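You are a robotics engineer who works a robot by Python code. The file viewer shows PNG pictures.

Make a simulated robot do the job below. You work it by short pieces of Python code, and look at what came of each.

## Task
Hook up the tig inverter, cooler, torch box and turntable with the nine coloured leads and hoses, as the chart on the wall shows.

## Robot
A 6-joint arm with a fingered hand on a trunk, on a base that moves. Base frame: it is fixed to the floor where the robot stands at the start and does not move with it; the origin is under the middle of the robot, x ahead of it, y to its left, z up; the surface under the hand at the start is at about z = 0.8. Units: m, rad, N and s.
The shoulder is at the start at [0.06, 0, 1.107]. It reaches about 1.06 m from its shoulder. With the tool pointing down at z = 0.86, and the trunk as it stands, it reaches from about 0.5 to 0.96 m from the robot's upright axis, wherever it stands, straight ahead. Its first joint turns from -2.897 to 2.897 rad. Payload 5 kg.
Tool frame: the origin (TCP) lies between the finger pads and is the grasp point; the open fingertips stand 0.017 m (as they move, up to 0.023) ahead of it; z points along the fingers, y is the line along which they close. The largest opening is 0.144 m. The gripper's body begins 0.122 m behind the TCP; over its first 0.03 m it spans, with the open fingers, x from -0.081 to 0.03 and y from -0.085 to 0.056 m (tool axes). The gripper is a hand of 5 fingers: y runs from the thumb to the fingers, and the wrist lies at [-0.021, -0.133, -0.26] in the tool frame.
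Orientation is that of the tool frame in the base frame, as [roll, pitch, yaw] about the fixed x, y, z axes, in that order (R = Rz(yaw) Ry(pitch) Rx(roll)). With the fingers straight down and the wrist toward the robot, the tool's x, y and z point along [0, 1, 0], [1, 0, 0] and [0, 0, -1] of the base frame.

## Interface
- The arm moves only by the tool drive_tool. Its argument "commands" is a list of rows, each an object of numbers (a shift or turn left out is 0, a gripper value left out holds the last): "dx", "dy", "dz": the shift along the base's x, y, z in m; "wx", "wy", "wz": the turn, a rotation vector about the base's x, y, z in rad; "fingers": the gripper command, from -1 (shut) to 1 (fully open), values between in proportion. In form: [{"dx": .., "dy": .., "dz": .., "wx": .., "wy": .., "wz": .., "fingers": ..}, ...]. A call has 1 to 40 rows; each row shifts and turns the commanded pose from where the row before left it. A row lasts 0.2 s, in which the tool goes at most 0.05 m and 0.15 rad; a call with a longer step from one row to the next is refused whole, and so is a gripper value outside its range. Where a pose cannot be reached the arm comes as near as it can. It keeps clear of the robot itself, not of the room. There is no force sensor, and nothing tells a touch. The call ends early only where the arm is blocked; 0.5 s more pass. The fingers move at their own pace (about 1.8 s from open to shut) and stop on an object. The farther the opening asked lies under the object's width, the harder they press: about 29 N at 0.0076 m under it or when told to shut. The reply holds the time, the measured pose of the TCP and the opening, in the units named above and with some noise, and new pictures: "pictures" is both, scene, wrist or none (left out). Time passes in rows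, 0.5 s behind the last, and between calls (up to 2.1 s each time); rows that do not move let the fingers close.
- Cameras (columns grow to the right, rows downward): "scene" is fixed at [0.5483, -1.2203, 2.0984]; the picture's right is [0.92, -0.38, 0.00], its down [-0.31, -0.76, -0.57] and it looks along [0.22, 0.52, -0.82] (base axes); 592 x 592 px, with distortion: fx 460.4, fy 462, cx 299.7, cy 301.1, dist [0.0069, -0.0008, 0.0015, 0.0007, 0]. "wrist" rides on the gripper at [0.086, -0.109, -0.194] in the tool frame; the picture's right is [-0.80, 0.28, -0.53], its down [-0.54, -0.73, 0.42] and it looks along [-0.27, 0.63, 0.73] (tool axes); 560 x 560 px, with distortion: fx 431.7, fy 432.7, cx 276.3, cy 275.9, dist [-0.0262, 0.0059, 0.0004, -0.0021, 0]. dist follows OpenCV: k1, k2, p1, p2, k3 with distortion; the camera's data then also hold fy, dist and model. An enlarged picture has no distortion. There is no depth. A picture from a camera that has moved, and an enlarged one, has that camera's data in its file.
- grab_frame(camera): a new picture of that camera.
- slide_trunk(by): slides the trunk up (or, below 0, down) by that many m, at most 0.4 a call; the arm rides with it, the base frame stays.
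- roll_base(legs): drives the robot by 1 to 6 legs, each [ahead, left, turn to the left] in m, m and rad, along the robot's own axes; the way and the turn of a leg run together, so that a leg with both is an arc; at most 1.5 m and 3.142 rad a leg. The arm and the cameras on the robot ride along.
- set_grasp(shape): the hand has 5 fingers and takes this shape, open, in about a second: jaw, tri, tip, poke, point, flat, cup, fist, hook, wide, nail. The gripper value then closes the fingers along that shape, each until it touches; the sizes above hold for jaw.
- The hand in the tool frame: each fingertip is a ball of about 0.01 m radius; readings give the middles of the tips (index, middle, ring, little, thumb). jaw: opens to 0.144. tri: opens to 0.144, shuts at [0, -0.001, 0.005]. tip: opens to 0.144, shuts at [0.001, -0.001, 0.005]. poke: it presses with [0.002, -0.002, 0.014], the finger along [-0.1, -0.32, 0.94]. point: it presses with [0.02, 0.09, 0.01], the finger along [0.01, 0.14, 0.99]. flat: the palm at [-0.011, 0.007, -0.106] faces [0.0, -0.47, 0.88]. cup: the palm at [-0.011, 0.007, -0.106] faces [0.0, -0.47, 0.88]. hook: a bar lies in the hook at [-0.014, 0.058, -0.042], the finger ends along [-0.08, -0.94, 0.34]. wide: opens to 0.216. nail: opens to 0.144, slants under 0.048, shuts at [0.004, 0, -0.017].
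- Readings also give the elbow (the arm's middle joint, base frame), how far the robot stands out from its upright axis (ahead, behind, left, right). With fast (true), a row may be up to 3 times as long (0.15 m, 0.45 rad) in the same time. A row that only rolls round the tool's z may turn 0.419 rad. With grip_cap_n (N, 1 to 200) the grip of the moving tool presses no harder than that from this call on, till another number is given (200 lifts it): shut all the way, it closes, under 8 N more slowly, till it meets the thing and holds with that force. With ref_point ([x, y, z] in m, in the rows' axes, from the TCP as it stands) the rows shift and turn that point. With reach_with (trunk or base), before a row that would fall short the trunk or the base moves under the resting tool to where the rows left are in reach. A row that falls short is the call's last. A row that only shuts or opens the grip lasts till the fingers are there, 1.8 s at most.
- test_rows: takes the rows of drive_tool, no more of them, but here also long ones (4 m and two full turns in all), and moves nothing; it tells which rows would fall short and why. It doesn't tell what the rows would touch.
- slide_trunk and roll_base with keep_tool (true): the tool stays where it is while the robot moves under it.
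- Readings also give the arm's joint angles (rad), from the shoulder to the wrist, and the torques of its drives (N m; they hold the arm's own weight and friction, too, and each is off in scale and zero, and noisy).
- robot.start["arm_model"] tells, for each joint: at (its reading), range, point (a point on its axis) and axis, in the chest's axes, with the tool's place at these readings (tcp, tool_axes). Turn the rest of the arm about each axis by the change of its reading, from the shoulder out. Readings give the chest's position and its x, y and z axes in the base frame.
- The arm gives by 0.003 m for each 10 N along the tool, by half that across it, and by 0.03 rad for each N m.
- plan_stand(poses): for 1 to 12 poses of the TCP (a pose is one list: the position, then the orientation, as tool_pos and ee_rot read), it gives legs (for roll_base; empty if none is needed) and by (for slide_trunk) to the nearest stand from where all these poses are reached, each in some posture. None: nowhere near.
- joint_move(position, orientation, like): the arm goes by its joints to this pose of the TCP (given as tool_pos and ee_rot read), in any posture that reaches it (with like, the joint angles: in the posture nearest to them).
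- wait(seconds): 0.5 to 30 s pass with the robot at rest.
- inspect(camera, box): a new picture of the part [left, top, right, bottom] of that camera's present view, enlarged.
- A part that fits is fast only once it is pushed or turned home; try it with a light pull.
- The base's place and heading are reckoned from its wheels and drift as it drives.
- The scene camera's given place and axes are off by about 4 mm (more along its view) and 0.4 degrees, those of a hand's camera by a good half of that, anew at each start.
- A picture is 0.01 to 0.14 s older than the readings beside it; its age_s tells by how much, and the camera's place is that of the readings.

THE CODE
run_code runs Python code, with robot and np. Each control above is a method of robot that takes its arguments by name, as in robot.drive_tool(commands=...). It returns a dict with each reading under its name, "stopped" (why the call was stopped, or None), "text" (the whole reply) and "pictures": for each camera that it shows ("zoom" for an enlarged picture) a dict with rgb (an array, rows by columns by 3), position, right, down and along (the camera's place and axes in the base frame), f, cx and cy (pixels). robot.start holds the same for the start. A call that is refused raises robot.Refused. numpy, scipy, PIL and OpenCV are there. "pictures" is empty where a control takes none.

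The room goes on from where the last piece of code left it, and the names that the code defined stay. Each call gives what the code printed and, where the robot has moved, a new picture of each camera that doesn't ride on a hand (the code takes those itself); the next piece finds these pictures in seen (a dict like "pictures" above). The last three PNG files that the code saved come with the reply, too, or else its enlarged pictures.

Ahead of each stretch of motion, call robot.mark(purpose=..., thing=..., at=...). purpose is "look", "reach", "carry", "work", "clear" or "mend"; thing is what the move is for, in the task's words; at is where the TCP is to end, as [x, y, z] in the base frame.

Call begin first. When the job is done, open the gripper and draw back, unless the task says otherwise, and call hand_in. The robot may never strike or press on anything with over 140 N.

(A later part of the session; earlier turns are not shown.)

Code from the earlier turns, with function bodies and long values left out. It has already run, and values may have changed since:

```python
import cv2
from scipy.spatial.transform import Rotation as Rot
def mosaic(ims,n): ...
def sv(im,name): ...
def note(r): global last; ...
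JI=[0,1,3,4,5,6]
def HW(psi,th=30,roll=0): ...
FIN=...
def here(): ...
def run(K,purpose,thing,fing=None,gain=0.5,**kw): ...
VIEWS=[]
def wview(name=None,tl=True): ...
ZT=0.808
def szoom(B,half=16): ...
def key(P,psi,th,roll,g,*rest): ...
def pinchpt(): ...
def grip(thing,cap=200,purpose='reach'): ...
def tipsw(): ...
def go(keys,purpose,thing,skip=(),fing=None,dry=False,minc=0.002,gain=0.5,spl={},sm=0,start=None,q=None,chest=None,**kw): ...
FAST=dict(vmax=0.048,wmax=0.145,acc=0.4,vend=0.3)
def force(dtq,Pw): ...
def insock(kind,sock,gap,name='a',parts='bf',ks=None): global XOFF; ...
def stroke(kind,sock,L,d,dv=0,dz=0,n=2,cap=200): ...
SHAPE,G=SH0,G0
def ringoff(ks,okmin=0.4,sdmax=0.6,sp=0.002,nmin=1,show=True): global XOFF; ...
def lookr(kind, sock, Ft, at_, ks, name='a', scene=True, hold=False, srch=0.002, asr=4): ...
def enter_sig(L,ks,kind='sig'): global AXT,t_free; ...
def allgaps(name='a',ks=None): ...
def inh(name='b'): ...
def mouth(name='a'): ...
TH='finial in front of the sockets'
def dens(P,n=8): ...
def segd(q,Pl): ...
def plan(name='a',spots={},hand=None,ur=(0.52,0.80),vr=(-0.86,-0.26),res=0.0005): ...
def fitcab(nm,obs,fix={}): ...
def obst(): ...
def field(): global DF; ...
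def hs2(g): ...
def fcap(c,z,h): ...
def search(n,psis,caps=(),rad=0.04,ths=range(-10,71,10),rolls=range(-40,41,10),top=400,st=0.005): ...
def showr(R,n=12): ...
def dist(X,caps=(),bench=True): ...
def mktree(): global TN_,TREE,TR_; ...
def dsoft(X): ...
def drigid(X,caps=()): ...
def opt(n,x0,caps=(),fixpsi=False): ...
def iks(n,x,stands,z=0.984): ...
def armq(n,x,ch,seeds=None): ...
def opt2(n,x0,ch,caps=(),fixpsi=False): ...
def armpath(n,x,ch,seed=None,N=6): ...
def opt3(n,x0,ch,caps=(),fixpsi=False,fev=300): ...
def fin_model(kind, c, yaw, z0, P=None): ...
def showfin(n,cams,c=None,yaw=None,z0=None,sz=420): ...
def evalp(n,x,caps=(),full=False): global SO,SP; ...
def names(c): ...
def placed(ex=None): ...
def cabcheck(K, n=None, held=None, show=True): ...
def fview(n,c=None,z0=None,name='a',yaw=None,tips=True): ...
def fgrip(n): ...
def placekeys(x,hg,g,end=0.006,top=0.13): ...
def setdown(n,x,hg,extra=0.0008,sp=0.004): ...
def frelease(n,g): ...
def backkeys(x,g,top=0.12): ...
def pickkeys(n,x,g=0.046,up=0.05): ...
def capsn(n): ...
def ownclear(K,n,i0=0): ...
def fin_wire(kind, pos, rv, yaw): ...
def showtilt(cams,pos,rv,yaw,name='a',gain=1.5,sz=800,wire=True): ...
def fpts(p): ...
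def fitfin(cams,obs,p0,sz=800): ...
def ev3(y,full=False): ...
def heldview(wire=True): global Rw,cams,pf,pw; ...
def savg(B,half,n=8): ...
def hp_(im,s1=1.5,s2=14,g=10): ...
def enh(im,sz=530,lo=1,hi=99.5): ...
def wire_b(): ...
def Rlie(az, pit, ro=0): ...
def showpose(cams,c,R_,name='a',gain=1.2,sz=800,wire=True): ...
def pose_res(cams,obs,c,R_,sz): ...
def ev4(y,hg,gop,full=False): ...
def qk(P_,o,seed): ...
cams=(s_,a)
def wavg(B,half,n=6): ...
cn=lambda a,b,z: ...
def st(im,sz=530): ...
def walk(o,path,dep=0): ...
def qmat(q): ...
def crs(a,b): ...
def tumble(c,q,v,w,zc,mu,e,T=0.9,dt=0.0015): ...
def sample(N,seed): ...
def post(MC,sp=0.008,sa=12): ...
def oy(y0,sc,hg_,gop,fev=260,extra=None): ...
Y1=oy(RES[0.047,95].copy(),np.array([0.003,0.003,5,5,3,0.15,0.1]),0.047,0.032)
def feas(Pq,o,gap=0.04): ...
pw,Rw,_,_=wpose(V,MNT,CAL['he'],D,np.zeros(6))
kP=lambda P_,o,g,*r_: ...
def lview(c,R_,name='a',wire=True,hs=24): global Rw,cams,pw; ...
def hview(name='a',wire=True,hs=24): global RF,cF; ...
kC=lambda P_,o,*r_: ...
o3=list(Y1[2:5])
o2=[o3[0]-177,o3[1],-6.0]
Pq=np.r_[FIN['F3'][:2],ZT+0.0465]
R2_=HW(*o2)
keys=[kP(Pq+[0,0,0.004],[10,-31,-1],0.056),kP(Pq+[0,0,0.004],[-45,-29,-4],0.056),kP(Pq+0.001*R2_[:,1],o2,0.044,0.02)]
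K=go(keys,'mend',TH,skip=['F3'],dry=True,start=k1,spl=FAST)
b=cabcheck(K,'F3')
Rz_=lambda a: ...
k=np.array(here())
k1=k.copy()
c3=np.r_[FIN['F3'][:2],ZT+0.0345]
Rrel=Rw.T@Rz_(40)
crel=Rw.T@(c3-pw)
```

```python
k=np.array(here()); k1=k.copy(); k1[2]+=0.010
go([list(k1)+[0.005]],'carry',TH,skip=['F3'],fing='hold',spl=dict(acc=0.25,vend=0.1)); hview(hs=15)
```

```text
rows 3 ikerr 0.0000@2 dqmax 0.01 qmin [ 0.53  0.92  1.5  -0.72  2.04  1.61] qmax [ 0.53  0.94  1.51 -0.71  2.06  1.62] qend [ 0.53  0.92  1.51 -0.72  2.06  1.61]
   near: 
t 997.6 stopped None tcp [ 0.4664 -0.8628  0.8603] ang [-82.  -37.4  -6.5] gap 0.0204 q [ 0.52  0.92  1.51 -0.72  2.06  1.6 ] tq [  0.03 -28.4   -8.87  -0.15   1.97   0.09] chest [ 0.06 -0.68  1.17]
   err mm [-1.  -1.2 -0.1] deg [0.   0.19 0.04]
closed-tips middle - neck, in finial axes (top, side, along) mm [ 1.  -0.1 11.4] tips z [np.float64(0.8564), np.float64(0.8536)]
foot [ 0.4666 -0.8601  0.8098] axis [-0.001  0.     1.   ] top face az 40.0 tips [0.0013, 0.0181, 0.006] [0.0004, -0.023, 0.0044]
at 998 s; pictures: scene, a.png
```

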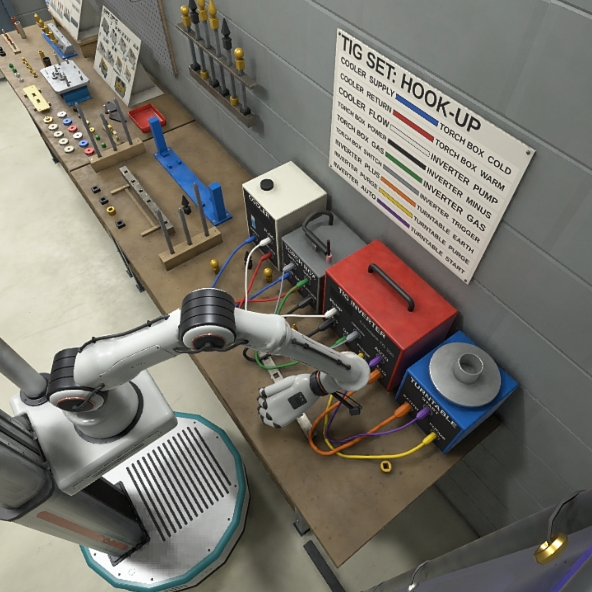

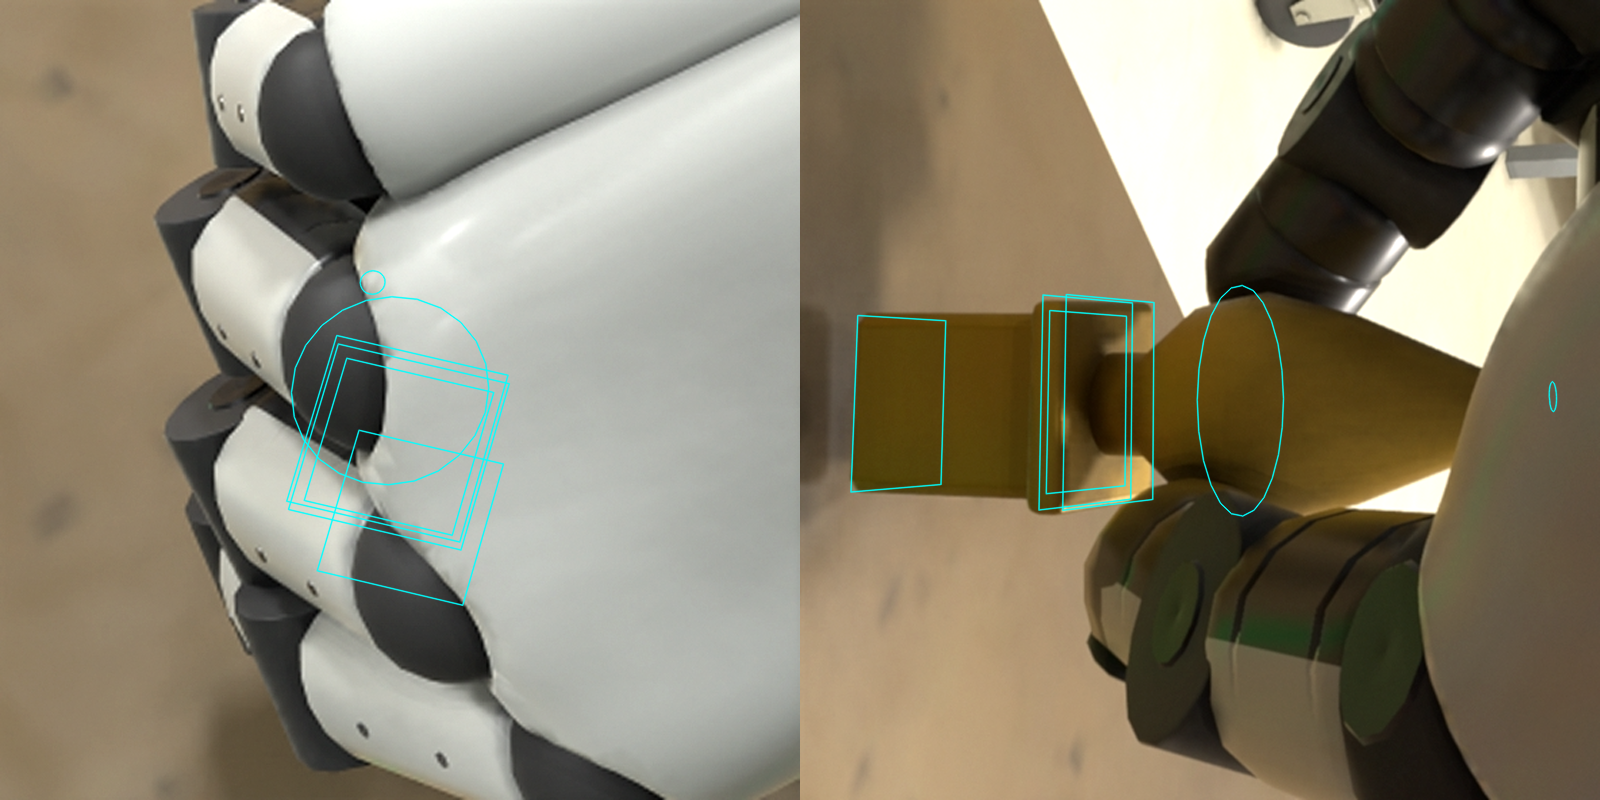

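```python
g=0.0204; o3=[Y1[2],-37.4,-7.4]; d3=np.r_[Y1[5:7],1.]; d3/=np.linalg.norm(d3); C3=np.r_[Y1[:2]+[0.0005,0],ZT+0.0345]; print((HW(*o3)@Rrel).round(3), ((HW(*o3)@(G-crel))*1e3).round(1))
keys=[kC([0.472,-0.85,0.895],[-70,-37.4,-6.5],0.025),kC([0.50,-0.76,0.975],[-10,-37.4,-6.5],0.04),kC([0.58,-0.60,1.0],[62,-37.4,-7],0.04),kC(C3+0.14*d3,o3,0.035),kC(C3+0.05*d3,o3,0.02),kC(C3+0.018*d3,o3,0.012)]
K=go(keys,'carry',TH,skip=['F3'],fing='hold',spl=dict(acc=0.25,vend=0.1,wmax=0.14),dry=True); cabcheck(K,'F3',0.046)
for k,q in zip(K,go.Q): print((k[:3]+HW(*k[3:6])@crel).round(3),k[3:6].round(0),q.round(2))
```

```text
[[-0.8    0.599 -0.015]
 [-0.6   -0.8   -0.002]
 [-0.013  0.008  1.   ]] [ 0.2 -0.  11.5]
rows 34 ikerr 0.0000@25 dqmax 0.09 qmin [-0.66  0.39  1.51 -1.92  1.    1.09] qmax [ 0.53  0.93  2.04 -0.72  2.17  1.61] qend [-0.58  0.71  1.94 -1.92  1.    1.47]
   near: P_t_switch 0.002(rPIP@34), P_t_cold 0.019(iDIP@34), tbox 0.029(mPIP@34)
   cables: soft 0.4 (rPIP grey@34), rigid 2.7 (rPIP @34), fin 6.8 (1 blue@33)
[ 0.467 -0.86   0.845] [-82. -37.  -6.] [ 0.53  0.93  1.51 -0.72  2.06  1.61]
[ 0.468 -0.858  0.855] [-79. -37.  -6.] [ 0.51  0.91  1.52 -0.76  2.09  1.58]
[ 0.47  -0.854  0.873] [-75. -37.  -6.] [ 0.47  0.87  1.52 -0.81  2.12  1.53]
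[ 0.472 -0.85   0.889] [-71. -37.  -6.] [ 0.44  0.84  1.53 -0.87  2.15  1.48]
[ 0.474 -0.843  0.901] [-65. -37.  -6.] [ 0.39  0.82  1.54 -0.92  2.17  1.43]
[ 0.478 -0.832  0.911] [-58. -37.  -6.] [ 0.33  0.79  1.56 -0.97  2.17  1.38]
[ 0.481 -0.821  0.921] [-51. -37.  -6.] [ 0.26  0.76  1.58 -1.02  2.16  1.34]
[ 0.484 -0.81   0.93 ] [-43. -37.  -6.] [ 0.2   0.73  1.61 -1.06  2.15  1.31]
[ 0.488 -0.799  0.94 ] [-36. -37.  -7.] [ 0.14  0.7   1.63 -1.1   2.13  1.27]
[ 0.492 -0.788  0.949] [-29. -37.  -7.] [ 0.07  0.67  1.66 -1.14  2.11  1.24]
[ 0.496 -0.776  0.957] [-22. -37.  -7.] [ 0.01  0.64  1.69 -1.17  2.09  1.21]
[ 0.501 -0.763  0.964] [-14. -37.  -7.] [-0.06  0.61  1.71 -1.2   2.06  1.19]
[ 0.507 -0.749  0.97 ] [ -7. -37.  -7.] [-0.12  0.59  1.74 -1.23  2.02  1.17]
[ 0.513 -0.735  0.975] [  0. -37.  -7.] [-0.18  0.56  1.77 -1.26  1.98  1.15]
[ 0.52  -0.721  0.98 ] [  7. -37.  -7.] [-0.25  0.54  1.79 -1.28  1.94  1.14]
[ 0.527 -0.706  0.983] [ 15. -37.  -7.] [-0.31  0.52  1.82 -1.31  1.9   1.13]
[ 0.535 -0.69   0.986] [ 22. -37.  -7.] [-0.37  0.5   1.84 -1.33  1.85  1.12]
[ 0.543 -0.674  0.989] [ 29. -37.  -7.] [-0.42  0.48  1.87 -1.35  1.8   1.11]
[ 0.551 -0.657  0.991] [ 36. -37.  -7.] [-0.47  0.46  1.89 -1.38  1.74  1.1 ]
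[ 0.559 -0.641  0.994] [ 43. -37.  -7.] [-0.52  0.44  1.92 -1.4   1.68  1.1 ]
[ 0.568 -0.625  0.996] [ 51. -37.  -7.] [-0.57  0.42  1.95 -1.43  1.61  1.09]
[ 0.579 -0.609  0.996] [ 58. -37.  -7.] [-0.6   0.4   1.97 -1.46  1.54  1.1 ]
[ 0.59  -0.594  0.994] [ 65. -37.  -7.] [-0.63  0.39  1.99 -1.49  1.46  1.1 ]
[ 0.603 -0.58   0.99 ] [ 71. -37.  -7.] [-0.64  0.39  2.01 -1.52  1.38  1.11]
[ 0.618 -0.567  0.985] [ 77. -37.  -7.] [-0.65  0.39  2.02 -1.56  1.3   1.13]
[ 0.634 -0.553  0.978] [ 84. -37.  -7.] [-0.66  0.4   2.03 -1.61  1.21  1.16]
[ 0.65  -0.54   0.971] [ 90. -37.  -7.] [-0.65  0.41  2.04 -1.67  1.12  1.19]
[ 0.663 -0.533  0.955] [ 93. -37.  -7.] [-0.64  0.44  2.04 -1.73  1.06  1.24]
[ 0.671 -0.531  0.937] [ 95. -37.  -7.] [-0.63  0.49  2.03 -1.77  1.03  1.29]
[ 0.678 -0.533  0.919] [ 95. -37.  -7.] [-0.62  0.54  2.02 -1.81  1.02  1.33]
[ 0.684 -0.535  0.9  ] [ 95. -37.  -7.] [-0.61  0.59  2.   -1.84  1.01  1.38]
[ 0.689 -0.536  0.883] [ 95. -37.  -7.] [-0.6   0.63  1.98 -1.87  1.01  1.41]
[ 0.692 -0.537  0.872] [ 95. -37.  -7.] [-0.59  0.66  1.96 -1.89  1.    1.43]
[ 0.696 -0.538  0.86 ] [ 95. -37.  -7.] [-0.59  0.69  1.95 -1.9   1.    1.46]
[ 0.699 -0.539  0.851] [ 95. -37.  -7.] [-0.58  0.71  1.94 -1.92  1.    1.47]
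at 998 s; pictures: none, as the robot has not moved
```

```python
nnC,SOc=hs2(0.004); nnO,SOo=hs2(0.031); nnH,SOh=hs2(0.0204)
for a_,(n_,S_) in dict(closed=(nnC,SOc),held=(nnH,SOh),opened=(nnO,SOo)).items(): print(a_,[(n,S_[i].round(3).tolist()) for i,n in enumerate(n_) if n in ('mPIP','rPIP','lPIP','rDIP','mDIP','mtip','rtip')])
print(np.array(last['fingertips']).round(3))
```

```text
closed [('mPIP', [-0.015, 0.052, -0.036, 0.012]), ('rPIP', [-0.038, 0.04, -0.043, 0.012]), ('lPIP', [-0.06, 0.027, -0.057, 0.012]), ('mDIP', [-0.014, 0.018, -0.045, 0.011]), ('rDIP', [-0.037, 0.008, -0.055, 0.011]), ('mtip', [-0.013, -0.005, -0.06, 0.011]), ('rtip', [-0.036, -0.011, -0.072, 0.011])]
held [('mPIP', [-0.015, 0.052, -0.036, 0.012]), ('rPIP', [-0.038, 0.04, -0.043, 0.012]), ('lPIP', [-0.06, 0.027, -0.057, 0.012]), ('mDIP', [-0.014, 0.018, -0.045, 0.011]), ('rDIP', [-0.037, 0.008, -0.055, 0.011]), ('mtip', [-0.013, -0.005, -0.06, 0.011]), ('rtip', [-0.036, -0.011, -0.072, 0.011])]
opened [('mPIP', [-0.015, 0.052, -0.036, 0.012]), ('rPIP', [-0.038, 0.04, -0.043, 0.012]), ('lPIP', [-0.06, 0.027, -0.057, 0.012]), ('mDIP', [-0.014, 0.018, -0.045, 0.011]), ('rDIP', [-0.037, 0.008, -0.055, 0.011]), ('mtip', [-0.013, -0.005, -0.06, 0.011]), ('rtip', [-0.036, -0.011, -0.072, 0.011])]
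[[ 0.001  0.018  0.006]
 [-0.012 -0.003 -0.083]
 [-0.036 -0.008 -0.093]
 [-0.052 -0.008 -0.101]
 [ 0.    -0.023  0.004]]
at 998 s; pictures: none, as the robot has not moved
```

```python
keys=keys[:4]+[kC(C3+0.07*d3,o3,0.022),kC(C3+0.036*d3,o3,0.014)]
go(keys,'carry',TH,skip=['F3'],fing='hold',spl=dict(acc=0.25,vend=0.1,wmax=0.14)); t_free=np.array(last['joint torques'])[JI]; hview(hs=26)
```

```text
rows 33 ikerr 0.0000@26 dqmax 0.09 qmin [-0.65  0.39  1.51 -1.89  1.    1.09] qmax [ 0.53  0.93  2.05 -0.72  2.17  1.61] qend [-0.59  0.67  1.96 -1.89  1.    1.44]
   near: P_t_switch 0.006(mPIP@33)
t 1005.4 stopped None tcp [ 0.6943 -0.5355  0.8832] ang [ 94.8 -37.2  -7.2] gap 0.0204 q [-0.58  0.66  1.96 -1.88  0.99  1.44] tq [  0.12 -27.38 -11.19  -1.36   1.56   0.08] chest [ 0.06  -0.68   1.169]
   err mm [ 1.5  0.2 -1. ] deg [ 0.2   0.25 -0.09]
closed-tips middle - neck, in finial axes (top, side, along) mm [ 1.  -0.1 11.4] tips z [np.float64(0.8803), np.float64(0.8769)]
foot [ 0.6949 -0.5372  0.8334] axis [-0.012 -0.004  1.   ] top face az -143.3 tips [0.0013, 0.0181, 0.006] [0.0004, -0.023, 0.0044]
at 1005 s; pictures: scene, a.png
```

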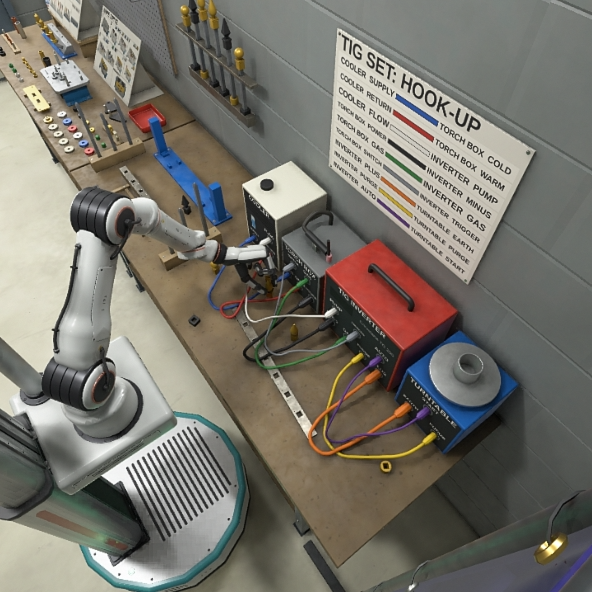

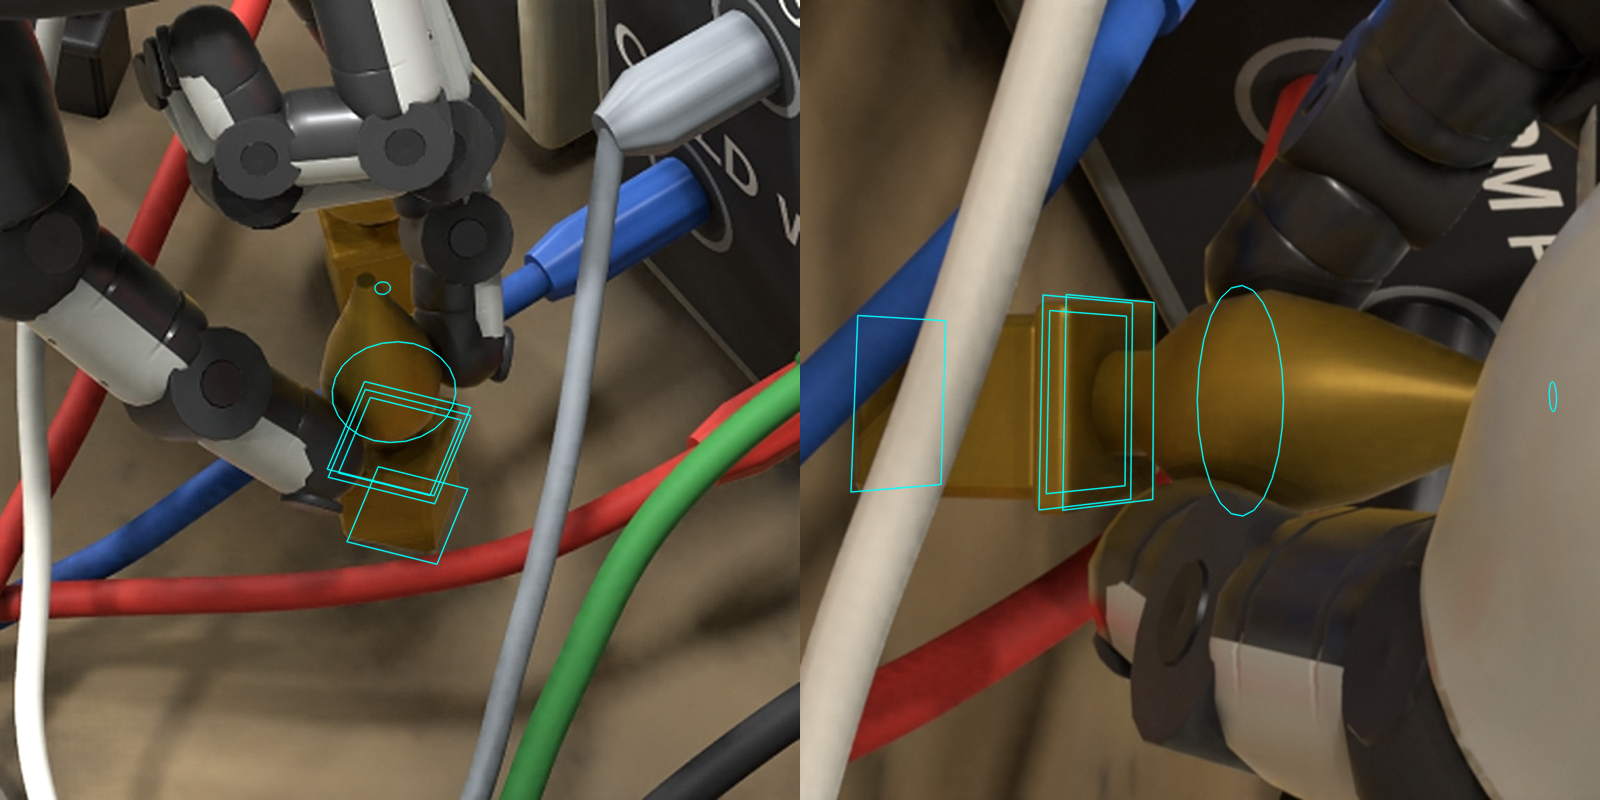

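```python
C3b=C3+[0.0022,-0.0008,0]
keys=[kC(C3b+0.008*d3,o3,0.010),kC(C3b+[0,0,-0.0003],o3,0.004)]
go(keys,'carry',TH,skip=['F3'],fing='hold',gain=0,minc=-0.002,spl=dict(acc=0.25,vend=0.05)); print(force(np.array(last['joint torques'])[JI]-t_free,pinchpt())[:2]); hview(hs=18)
```

```text
rows 6 ikerr 0.0000@5 dqmax 0.02 qmin [-0.59  0.67  1.91 -1.94  0.99  1.44] qmax [-0.57  0.76  1.96 -1.89  1.    1.5 ] qend [-0.57  0.76  1.91 -1.94  0.99  1.5 ]
   near: P_t_switch 0.000(rPIP@2), P_t_cold 0.004(iDIP@6), tbox 0.021(mPIP@6), P_c_flow 0.025(iMCP@6), P_t_warm 0.029(itip@6)
t 1006.9 stopped None tcp [ 0.7065 -0.538   0.8505] ang [ 95.2 -37.5  -7.6] gap 0.0197 q [-0.57  0.76  1.92 -1.96  0.99  1.51] tq [  0.98 -26.55  -9.71  -1.24   1.37   0.16] chest [ 0.06  -0.679  1.169]
   err mm [0.7 1.8 0.8] deg [-0.04 -0.25  0.29]
(array([-0.4,  0.9,  2.6]), array([1. , 0.6, 1. ]))
closed-tips middle - neck, in finial axes (top, side, along) mm [ 1.  -0.1 11.4] tips z [np.float64(0.848), np.float64(0.8448)]
foot [ 0.7073 -0.5405  0.8009] axis [-0.02 -0.    1.  ] top face az -142.9 tips [0.001, 0.017, 0.0059] [0.0003, -0.0238, 0.0036]
at 1007 s; pictures: scene, a.png
```

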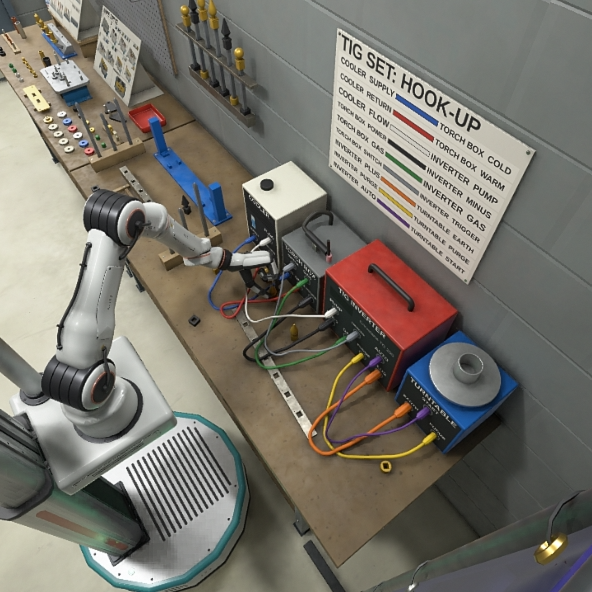

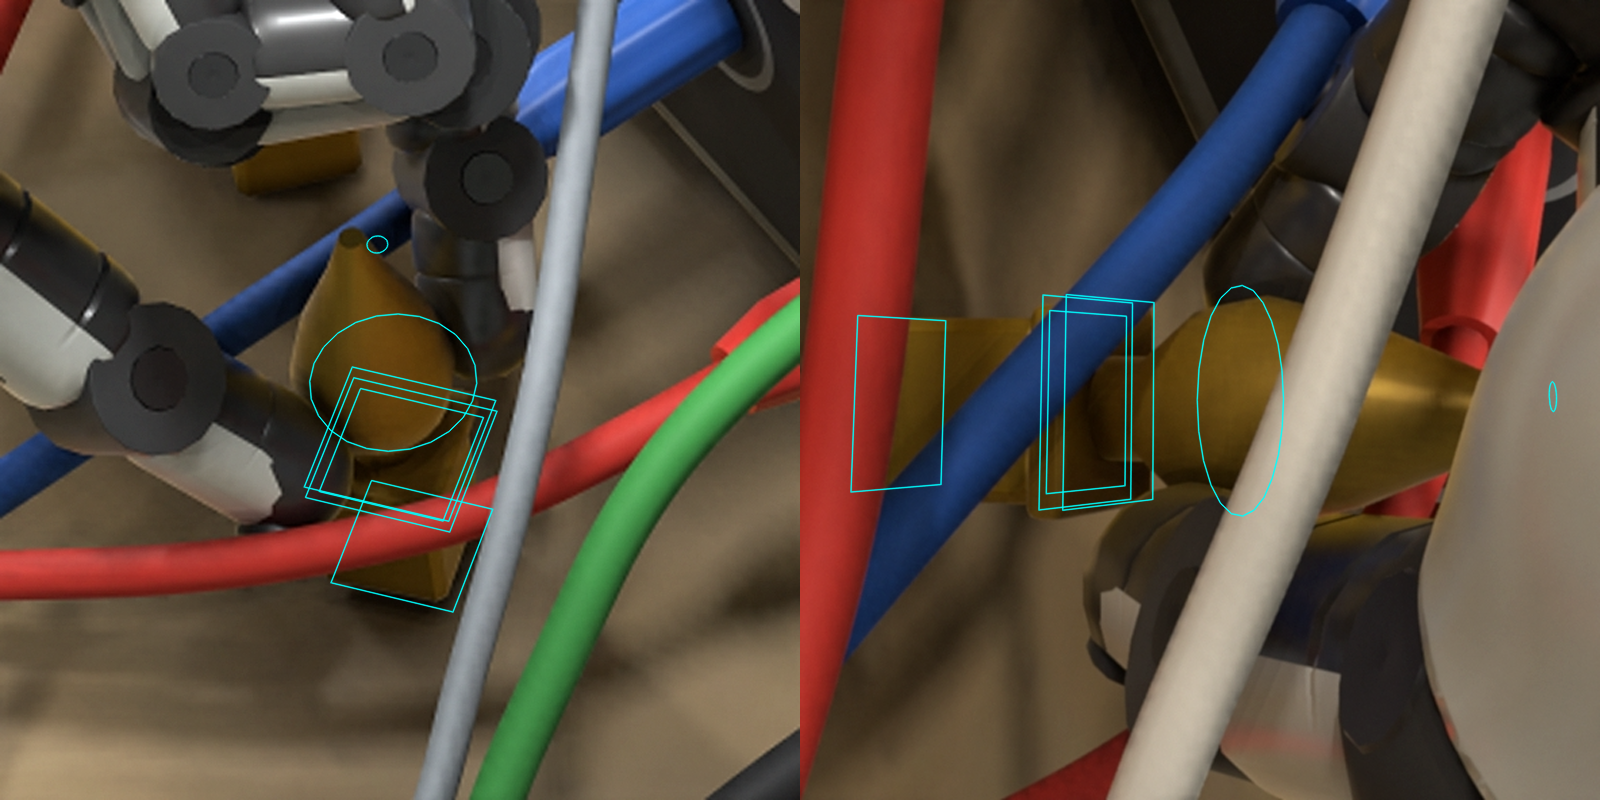

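```python
p1=savg([0.703,-0.543,ZT+0.006],8,6); p2=savg(list(FIN['F5'][:2])+[ZT+0.006],8,3)
sv(np.hstack([cv2.resize(np.clip(p['rgb']*1.8,0,255).astype(np.uint8),(700,700),interpolation=cv2.INTER_CUBIC) for p in (p1,p2)]),'a')
```

```text
at 1007 s; pictures: a.png
```

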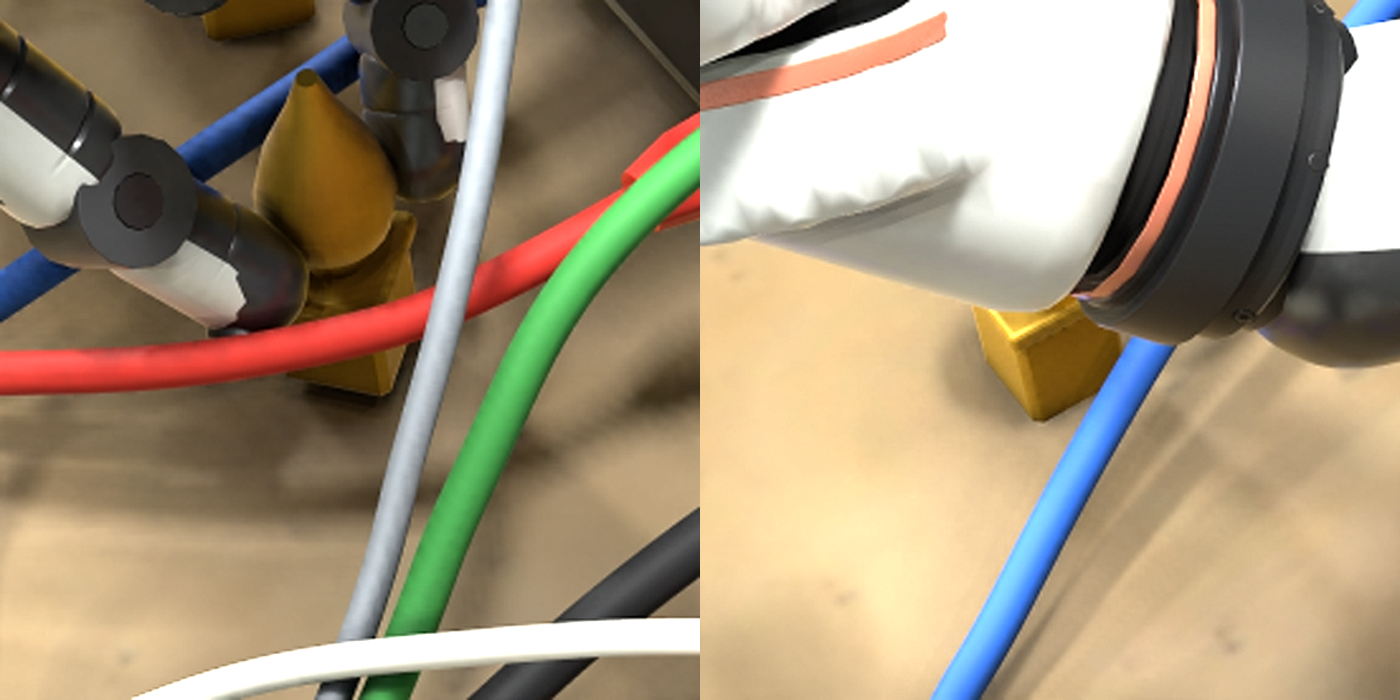

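```python
k=np.array(here()); k1=k.copy(); k1[2]-=0.0013
run(np.array([k,k1]),'carry',TH,fing='hold',gain=0); print(force(np.array(last['joint torques'])[JI]-t_free,pinchpt())[:2])
k=np.array(here()); k1=k.copy(); k1[6]=0.032; run(np.array([k,k1,k1,k1]),'clear',TH,gain=0.0); tipsw(); hview(hs=18)
```

```text
t 1007.3 stopped None tcp [ 0.7064 -0.5392  0.8515] ang [ 95.2 -37.5  -7.9] gap 0.0199 q [-0.56  0.76  1.92 -1.96  0.99  1.52] tq [  1.25 -25.42  -9.8   -1.17   1.46   0.15] chest [ 0.06  -0.679  1.169]
   err mm [0.6 0.7 3.1] deg [-0.04 -0.48  0.29]
(array([-1.1,  1.7,  3.7]), array([1. , 0.6, 1. ]))
t 1009.0 stopped None tcp [ 0.7016 -0.5418  0.851 ] ang [ 94.9 -37.4  -7.7] gap 0.0311 q [-0.57  0.76  1.92 -1.96  1.    1.52] tq [ -0.9  -26.14 -13.68  -2.4    0.22   0.44] chest [ 0.059 -0.68   1.17 ]
   err mm [-4.2 -2.   2.6] deg [ 0.02 -0.3   0.03]
   tips world [array([ 0.7285, -0.5425,  0.8496]), array([ 0.6743, -0.5461,  0.8446])] [0.0006, 0.0263, 0.0058] [0.0001, -0.0282, 0.0033]
closed-tips middle - neck, in finial axes (top, side, along) mm [ 0.7  0.1 11.5] tips z [np.float64(0.8487), np.float64(0.8437)]
foot [ 0.7041 -0.5437  0.7999] axis [-0.021 -0.001  1.   ] top face az -143.1 tips [0.0006, 0.0263, 0.0058] [0.0001, -0.0282, 0.0033]
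at 1009 s; pictures: scene, a.png
```

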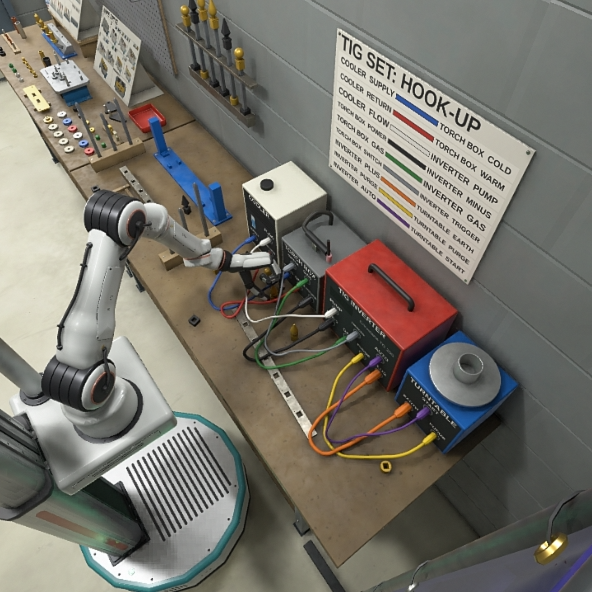

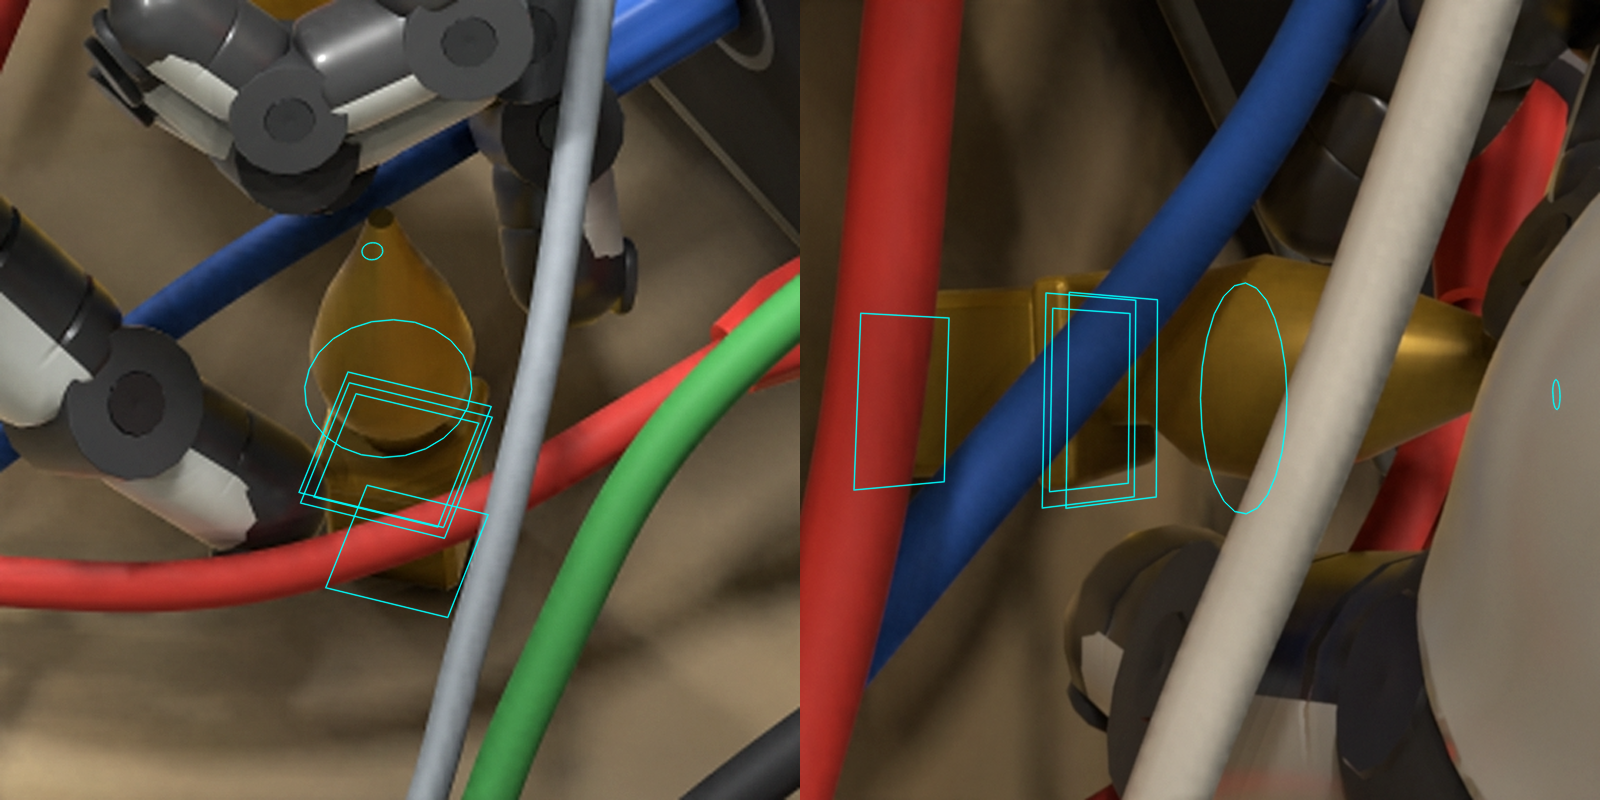

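```python
dt_=np.array(last['joint torques'])[JI]-t_free
k=np.array(here()); R_=HW(*k[3:6]); nn,S_=hs2(0.031)
for n in ('iDIP','mPIP','rPIP','lPIP','ttip'):
    Pn=k[:3]+R_@S_[nn.index(n),:3]; print(n,Pn.round(3),force(dt_,Pn))
print(np.array(last['fingertips']).round(3))
p1=szoom([0.735,-0.535,0.92],20); V=wview(tl=False); sv(np.hstack([cv2.resize(np.clip(np.array(p['rgb'])*1.4,0,255).astype(np.uint8),(800,800),interpolation=cv2.INTER_CUBIC) for p in (p1,V['w'])]),'a'); VIEWS.pop(); pass
```

```text
iDIP [ 0.736 -0.526  0.866] (array([-8. , -3.3,  5.7]), array([1.1, 0.5, 0.9]), array([-0.2 ,  0.37,  0.16, -0.04,  0.06,  0.2 ]))
mPIP [ 0.752 -0.526  0.893] (array([-7.5, -3. ,  4.5]), array([1.1, 0.5, 0.8]), array([-0.27,  0.65, -0.01, -0.02,  0.  ,  0.4 ]))
rPIP [ 0.738 -0.541  0.91 ] (array([-6.9, -2.8,  4.3]), array([1.1, 0.6, 0.8]), array([-0.24,  0.58, -0.28, -0.07,  0.02,  0.46]))
lPIP [ 0.723 -0.551  0.933] (array([-6.3, -2.7,  4.2]), array([1. , 0.6, 0.7]), array([-0.19,  0.45, -0.58, -0.14,  0.02,  0.51]))
ttip [ 0.681 -0.544  0.842] (array([-7.5, -3.2,  6.7]), array([1. , 0.6, 1. ]), array([-0.23,  0.23,  0.16, -0.18, -0.11, -0.18]))
[[ 0.001  0.026  0.006]
 [-0.012 -0.005 -0.066]
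 [-0.037 -0.01  -0.078]
 [-0.051 -0.011 -0.089]
 [ 0.    -0.028  0.003]]
at 1009 s; pictures: a.png
```

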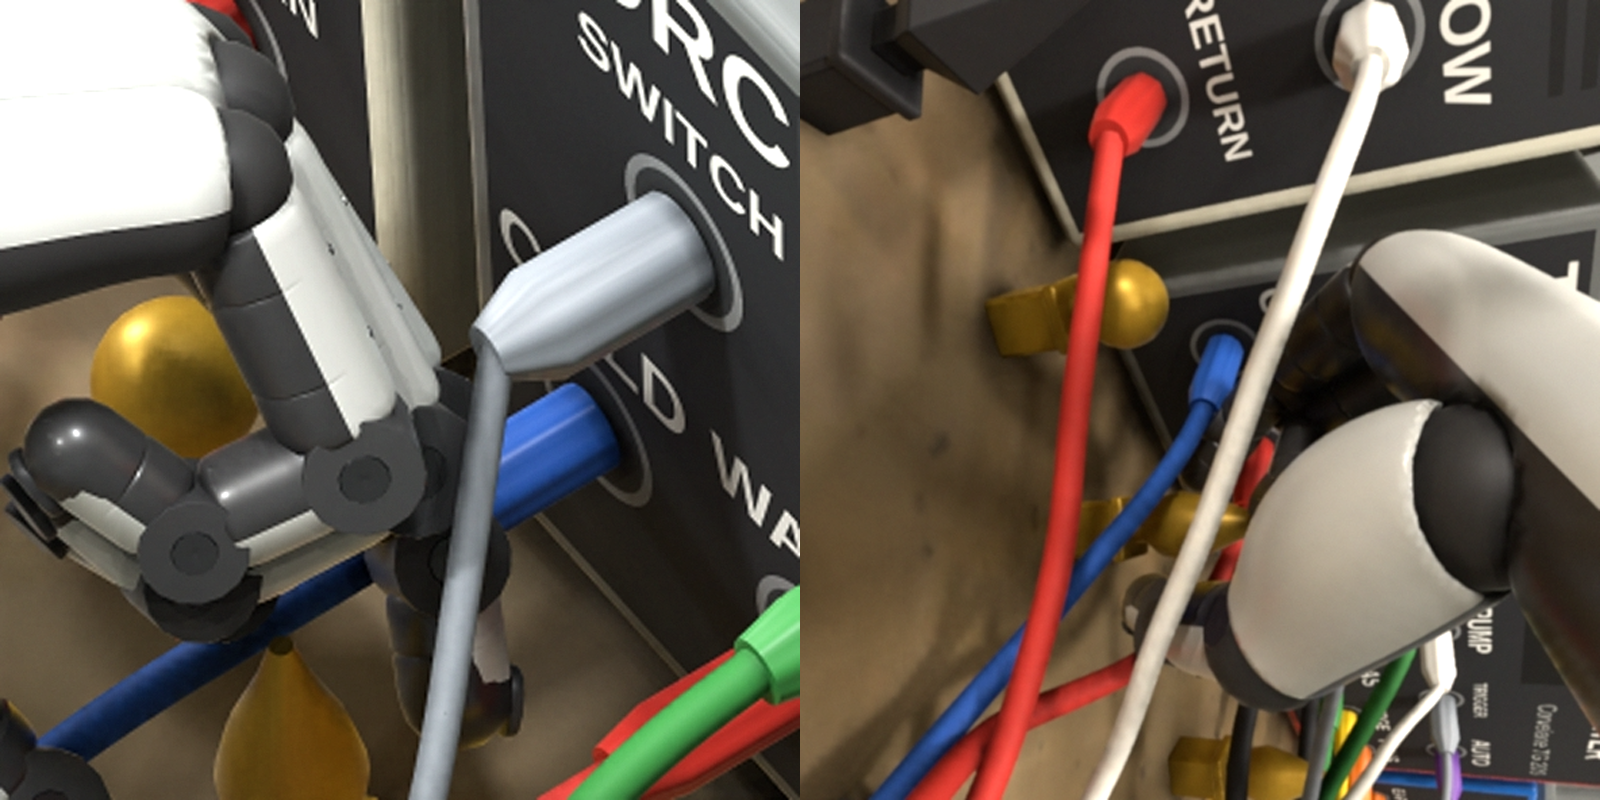

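```python
FIN['F3']=[0.7062,-0.5425,ZT,0.084]
k=np.array(here()); ka=k.copy(); ka[:3]+=[-0.0033,-0.0015,0.002]; o=list(k[3:6]); d1=np.array([-0.26,0.07,0.96])
keys=[list(ka[:3]+[0,0,0.004])+o+[0.032,0.006],list(ka[:3]+[0,0,0.004]+0.04*d1)+o+[0.032,0.012],list(ka[:3]+0.13*d3)+o+[0.036,0.03],key([0.59,-0.55,1.07],85,-28,-4,0.09,0.045),key([0.50,-0.60,1.15],70,-20,0,0.144,0.045)]
K=go(keys,'clear',TH,skip=['F3'],dry=True,spl=dict(acc=0.3,vend=0.1)); cabcheck(K[1:],'F3'); ownclear(K,'F3'); print(go.Q[-1].round(2))
```

```text
rows 15 ikerr 0.0000@11 dqmax 0.13 qmin [-0.64 -0.27  1.9  -1.94  0.99  0.76] qmax [-0.57  0.77  2.22 -1.17  1.38  1.5 ] qend [-0.6  -0.27  2.22 -1.17  1.38  0.76]
   near: P_t_cold 0.000(iDIP@0), P_t_switch 0.001(rPIP@2), tbox 0.021(mPIP@0), P_c_flow 0.025(iMCP@0), P_t_warm 0.026(itip@1)
   cables: soft -3.6 (ttip red@0), rigid 1.2 (rPIP+ @0)
F3 0.0:2.2 ttip z46; 0.5:1.5 itip z46; 1.0:0.8 itip z46; 1.5:1.3 itip z46; 2.0:1.1 itip z62; 2.5:0.7 itip z62; 3.0:1.9 itip z62; 3.5:1.7 itip z78; 4.0:2.0 itip z78; 4.5:5.0 itip z78; 5.0:9.9 itip z78
[-0.6  -0.27  2.22 -1.17  1.38  0.76]
at 1009 s; pictures: none, as the robot has not moved
```

```python
Pa=ka[:3]+HW(*o)@G
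keys=[key(Pa+[0.0008,0,0.005],o[0],o[1],-8.5,0.032,0.006),key(Pa+[-0.004,0.002,0.042],o[0],o[1],-15,0.033,0.012),key(Pa+[-0.04,0.01,0.125],o[0],o[1]+2,-14,0.04,0.03),key([0.59,-0.55,1.07],85,-28,-7,0.09,0.045),key([0.52,-0.60,1.13],72,-22,0,0.144,0.045)]
K=go(keys,'clear',TH,skip=['F3'],dry=True,spl=dict(acc=0.3,vend=0.1)); cabcheck(K[1:],'F3'); cabcheck(K[3:],'F3'); ownclear(K,'F3'); print(go.Q[-1].round(2))
```

```text
rows 15 ikerr 0.0000@13 dqmax 0.16 qmin [-0.66 -0.19  1.9  -2.05  0.99  0.78] qmax [-0.57  0.77  2.21 -1.19  1.31  1.6 ] qend [-0.58 -0.19  2.21 -1.19  1.31  0.78]
   near: P_t_cold 0.000(iDIP@0), P_t_switch 0.001(mPIP@4), tbox 0.021(mPIP@0), P_t_warm 0.025(itip@1), P_c_flow 0.025(iMCP@0)
   cables: soft -3.0 (ttip red@0), rigid 1.3 (mPIP @3)
   cables: soft 2.1 (rPIP grey@0), rigid 1.3 (mPIP @0)
F3 0.0:2.2 ttip z46; 0.5:2.0 itip z46; 1.0:1.8 itip z46; 1.5:2.8 itip z46; 2.0:3.3 itip z62; 2.5:3.6 itip z62; 3.0:5.5 itip z62; 3.5:6.2 itip z78; 4.0:7.0 itip z78; 4.5:9.4 itip z78; 5.0:13.3 itip z78
[-0.58 -0.19  2.21 -1.19  1.31  0.78]
at 1009 s; pictures: none, as the robot has not moved
```

```python
go(keys,'clear',TH,skip=['F3'],minc=-0.001,spl=dict(acc=0.3,vend=0.1))
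ims=[]
for n in ['F1','F5','F2','F3','F4']:
    p=szoom(list(FIN[n][:2])+[ZT+0.035],16); ims+=showfin(n,[p],sz=500)
sv(mosaic(ims+[np.zeros_like(ims[0])],3),'a'); allgaps('b')
```

```text
rows 15 ikerr 0.0000@13 dqmax 0.16 qmin [-0.66 -0.19  1.9  -2.05  0.99  0.78] qmax [-0.57  0.77  2.21 -1.19  1.31  1.6 ] qend [-0.58 -0.19  2.21 -1.19  1.31  0.78]
   near: P_t_cold 0.000(iDIP@0), P_t_switch 0.001(mPIP@4), tbox 0.021(mPIP@0), P_t_warm 0.025(itip@1), P_c_flow 0.025(iMCP@0)
t 1013.4 stopped None tcp [ 0.5215 -0.5986  1.1351] ang [ 72.1 -22.2   0.1] gap 0.1353 q [-0.57 -0.2   2.21 -1.19  1.3   0.77] tq [  0.12 -12.25 -15.77  -2.22  -0.62   0.07] chest [ 0.059 -0.68   1.17 ]
   err mm [1.3 0.6 0.6] deg [-0.12  0.18  0.11]
   scene gap c_supply 0.4 mm
   scene gap t_cold 0.8 mm
   scene gap c_return 0.5 mm
   scene gap t_warm 0.8 mm
   scene gap t_gas 0.6 mm
   scene gap i_gas 0.3 mm
   scene gap i_purge 0.2 mm
   scene gap u_purge 0.3 mm
   scene gap t_power -1.0 mm
   scene gap i_minus -0.7 mm
   scene gap i_plus 0.0 mm
   scene gap u_earth 0.0 mm
   scene gap u_start 0.1 mm
   scene gap i_auto 0.3 mm
   scene gap t_switch 0.7 mm
   scene gap i_trigger 0.2 mm
   scene gap c_flow 0.6 mm
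   scene gap i_pump 0.2 mm
at 1018 s; pictures: scene, a.png, b.png
```

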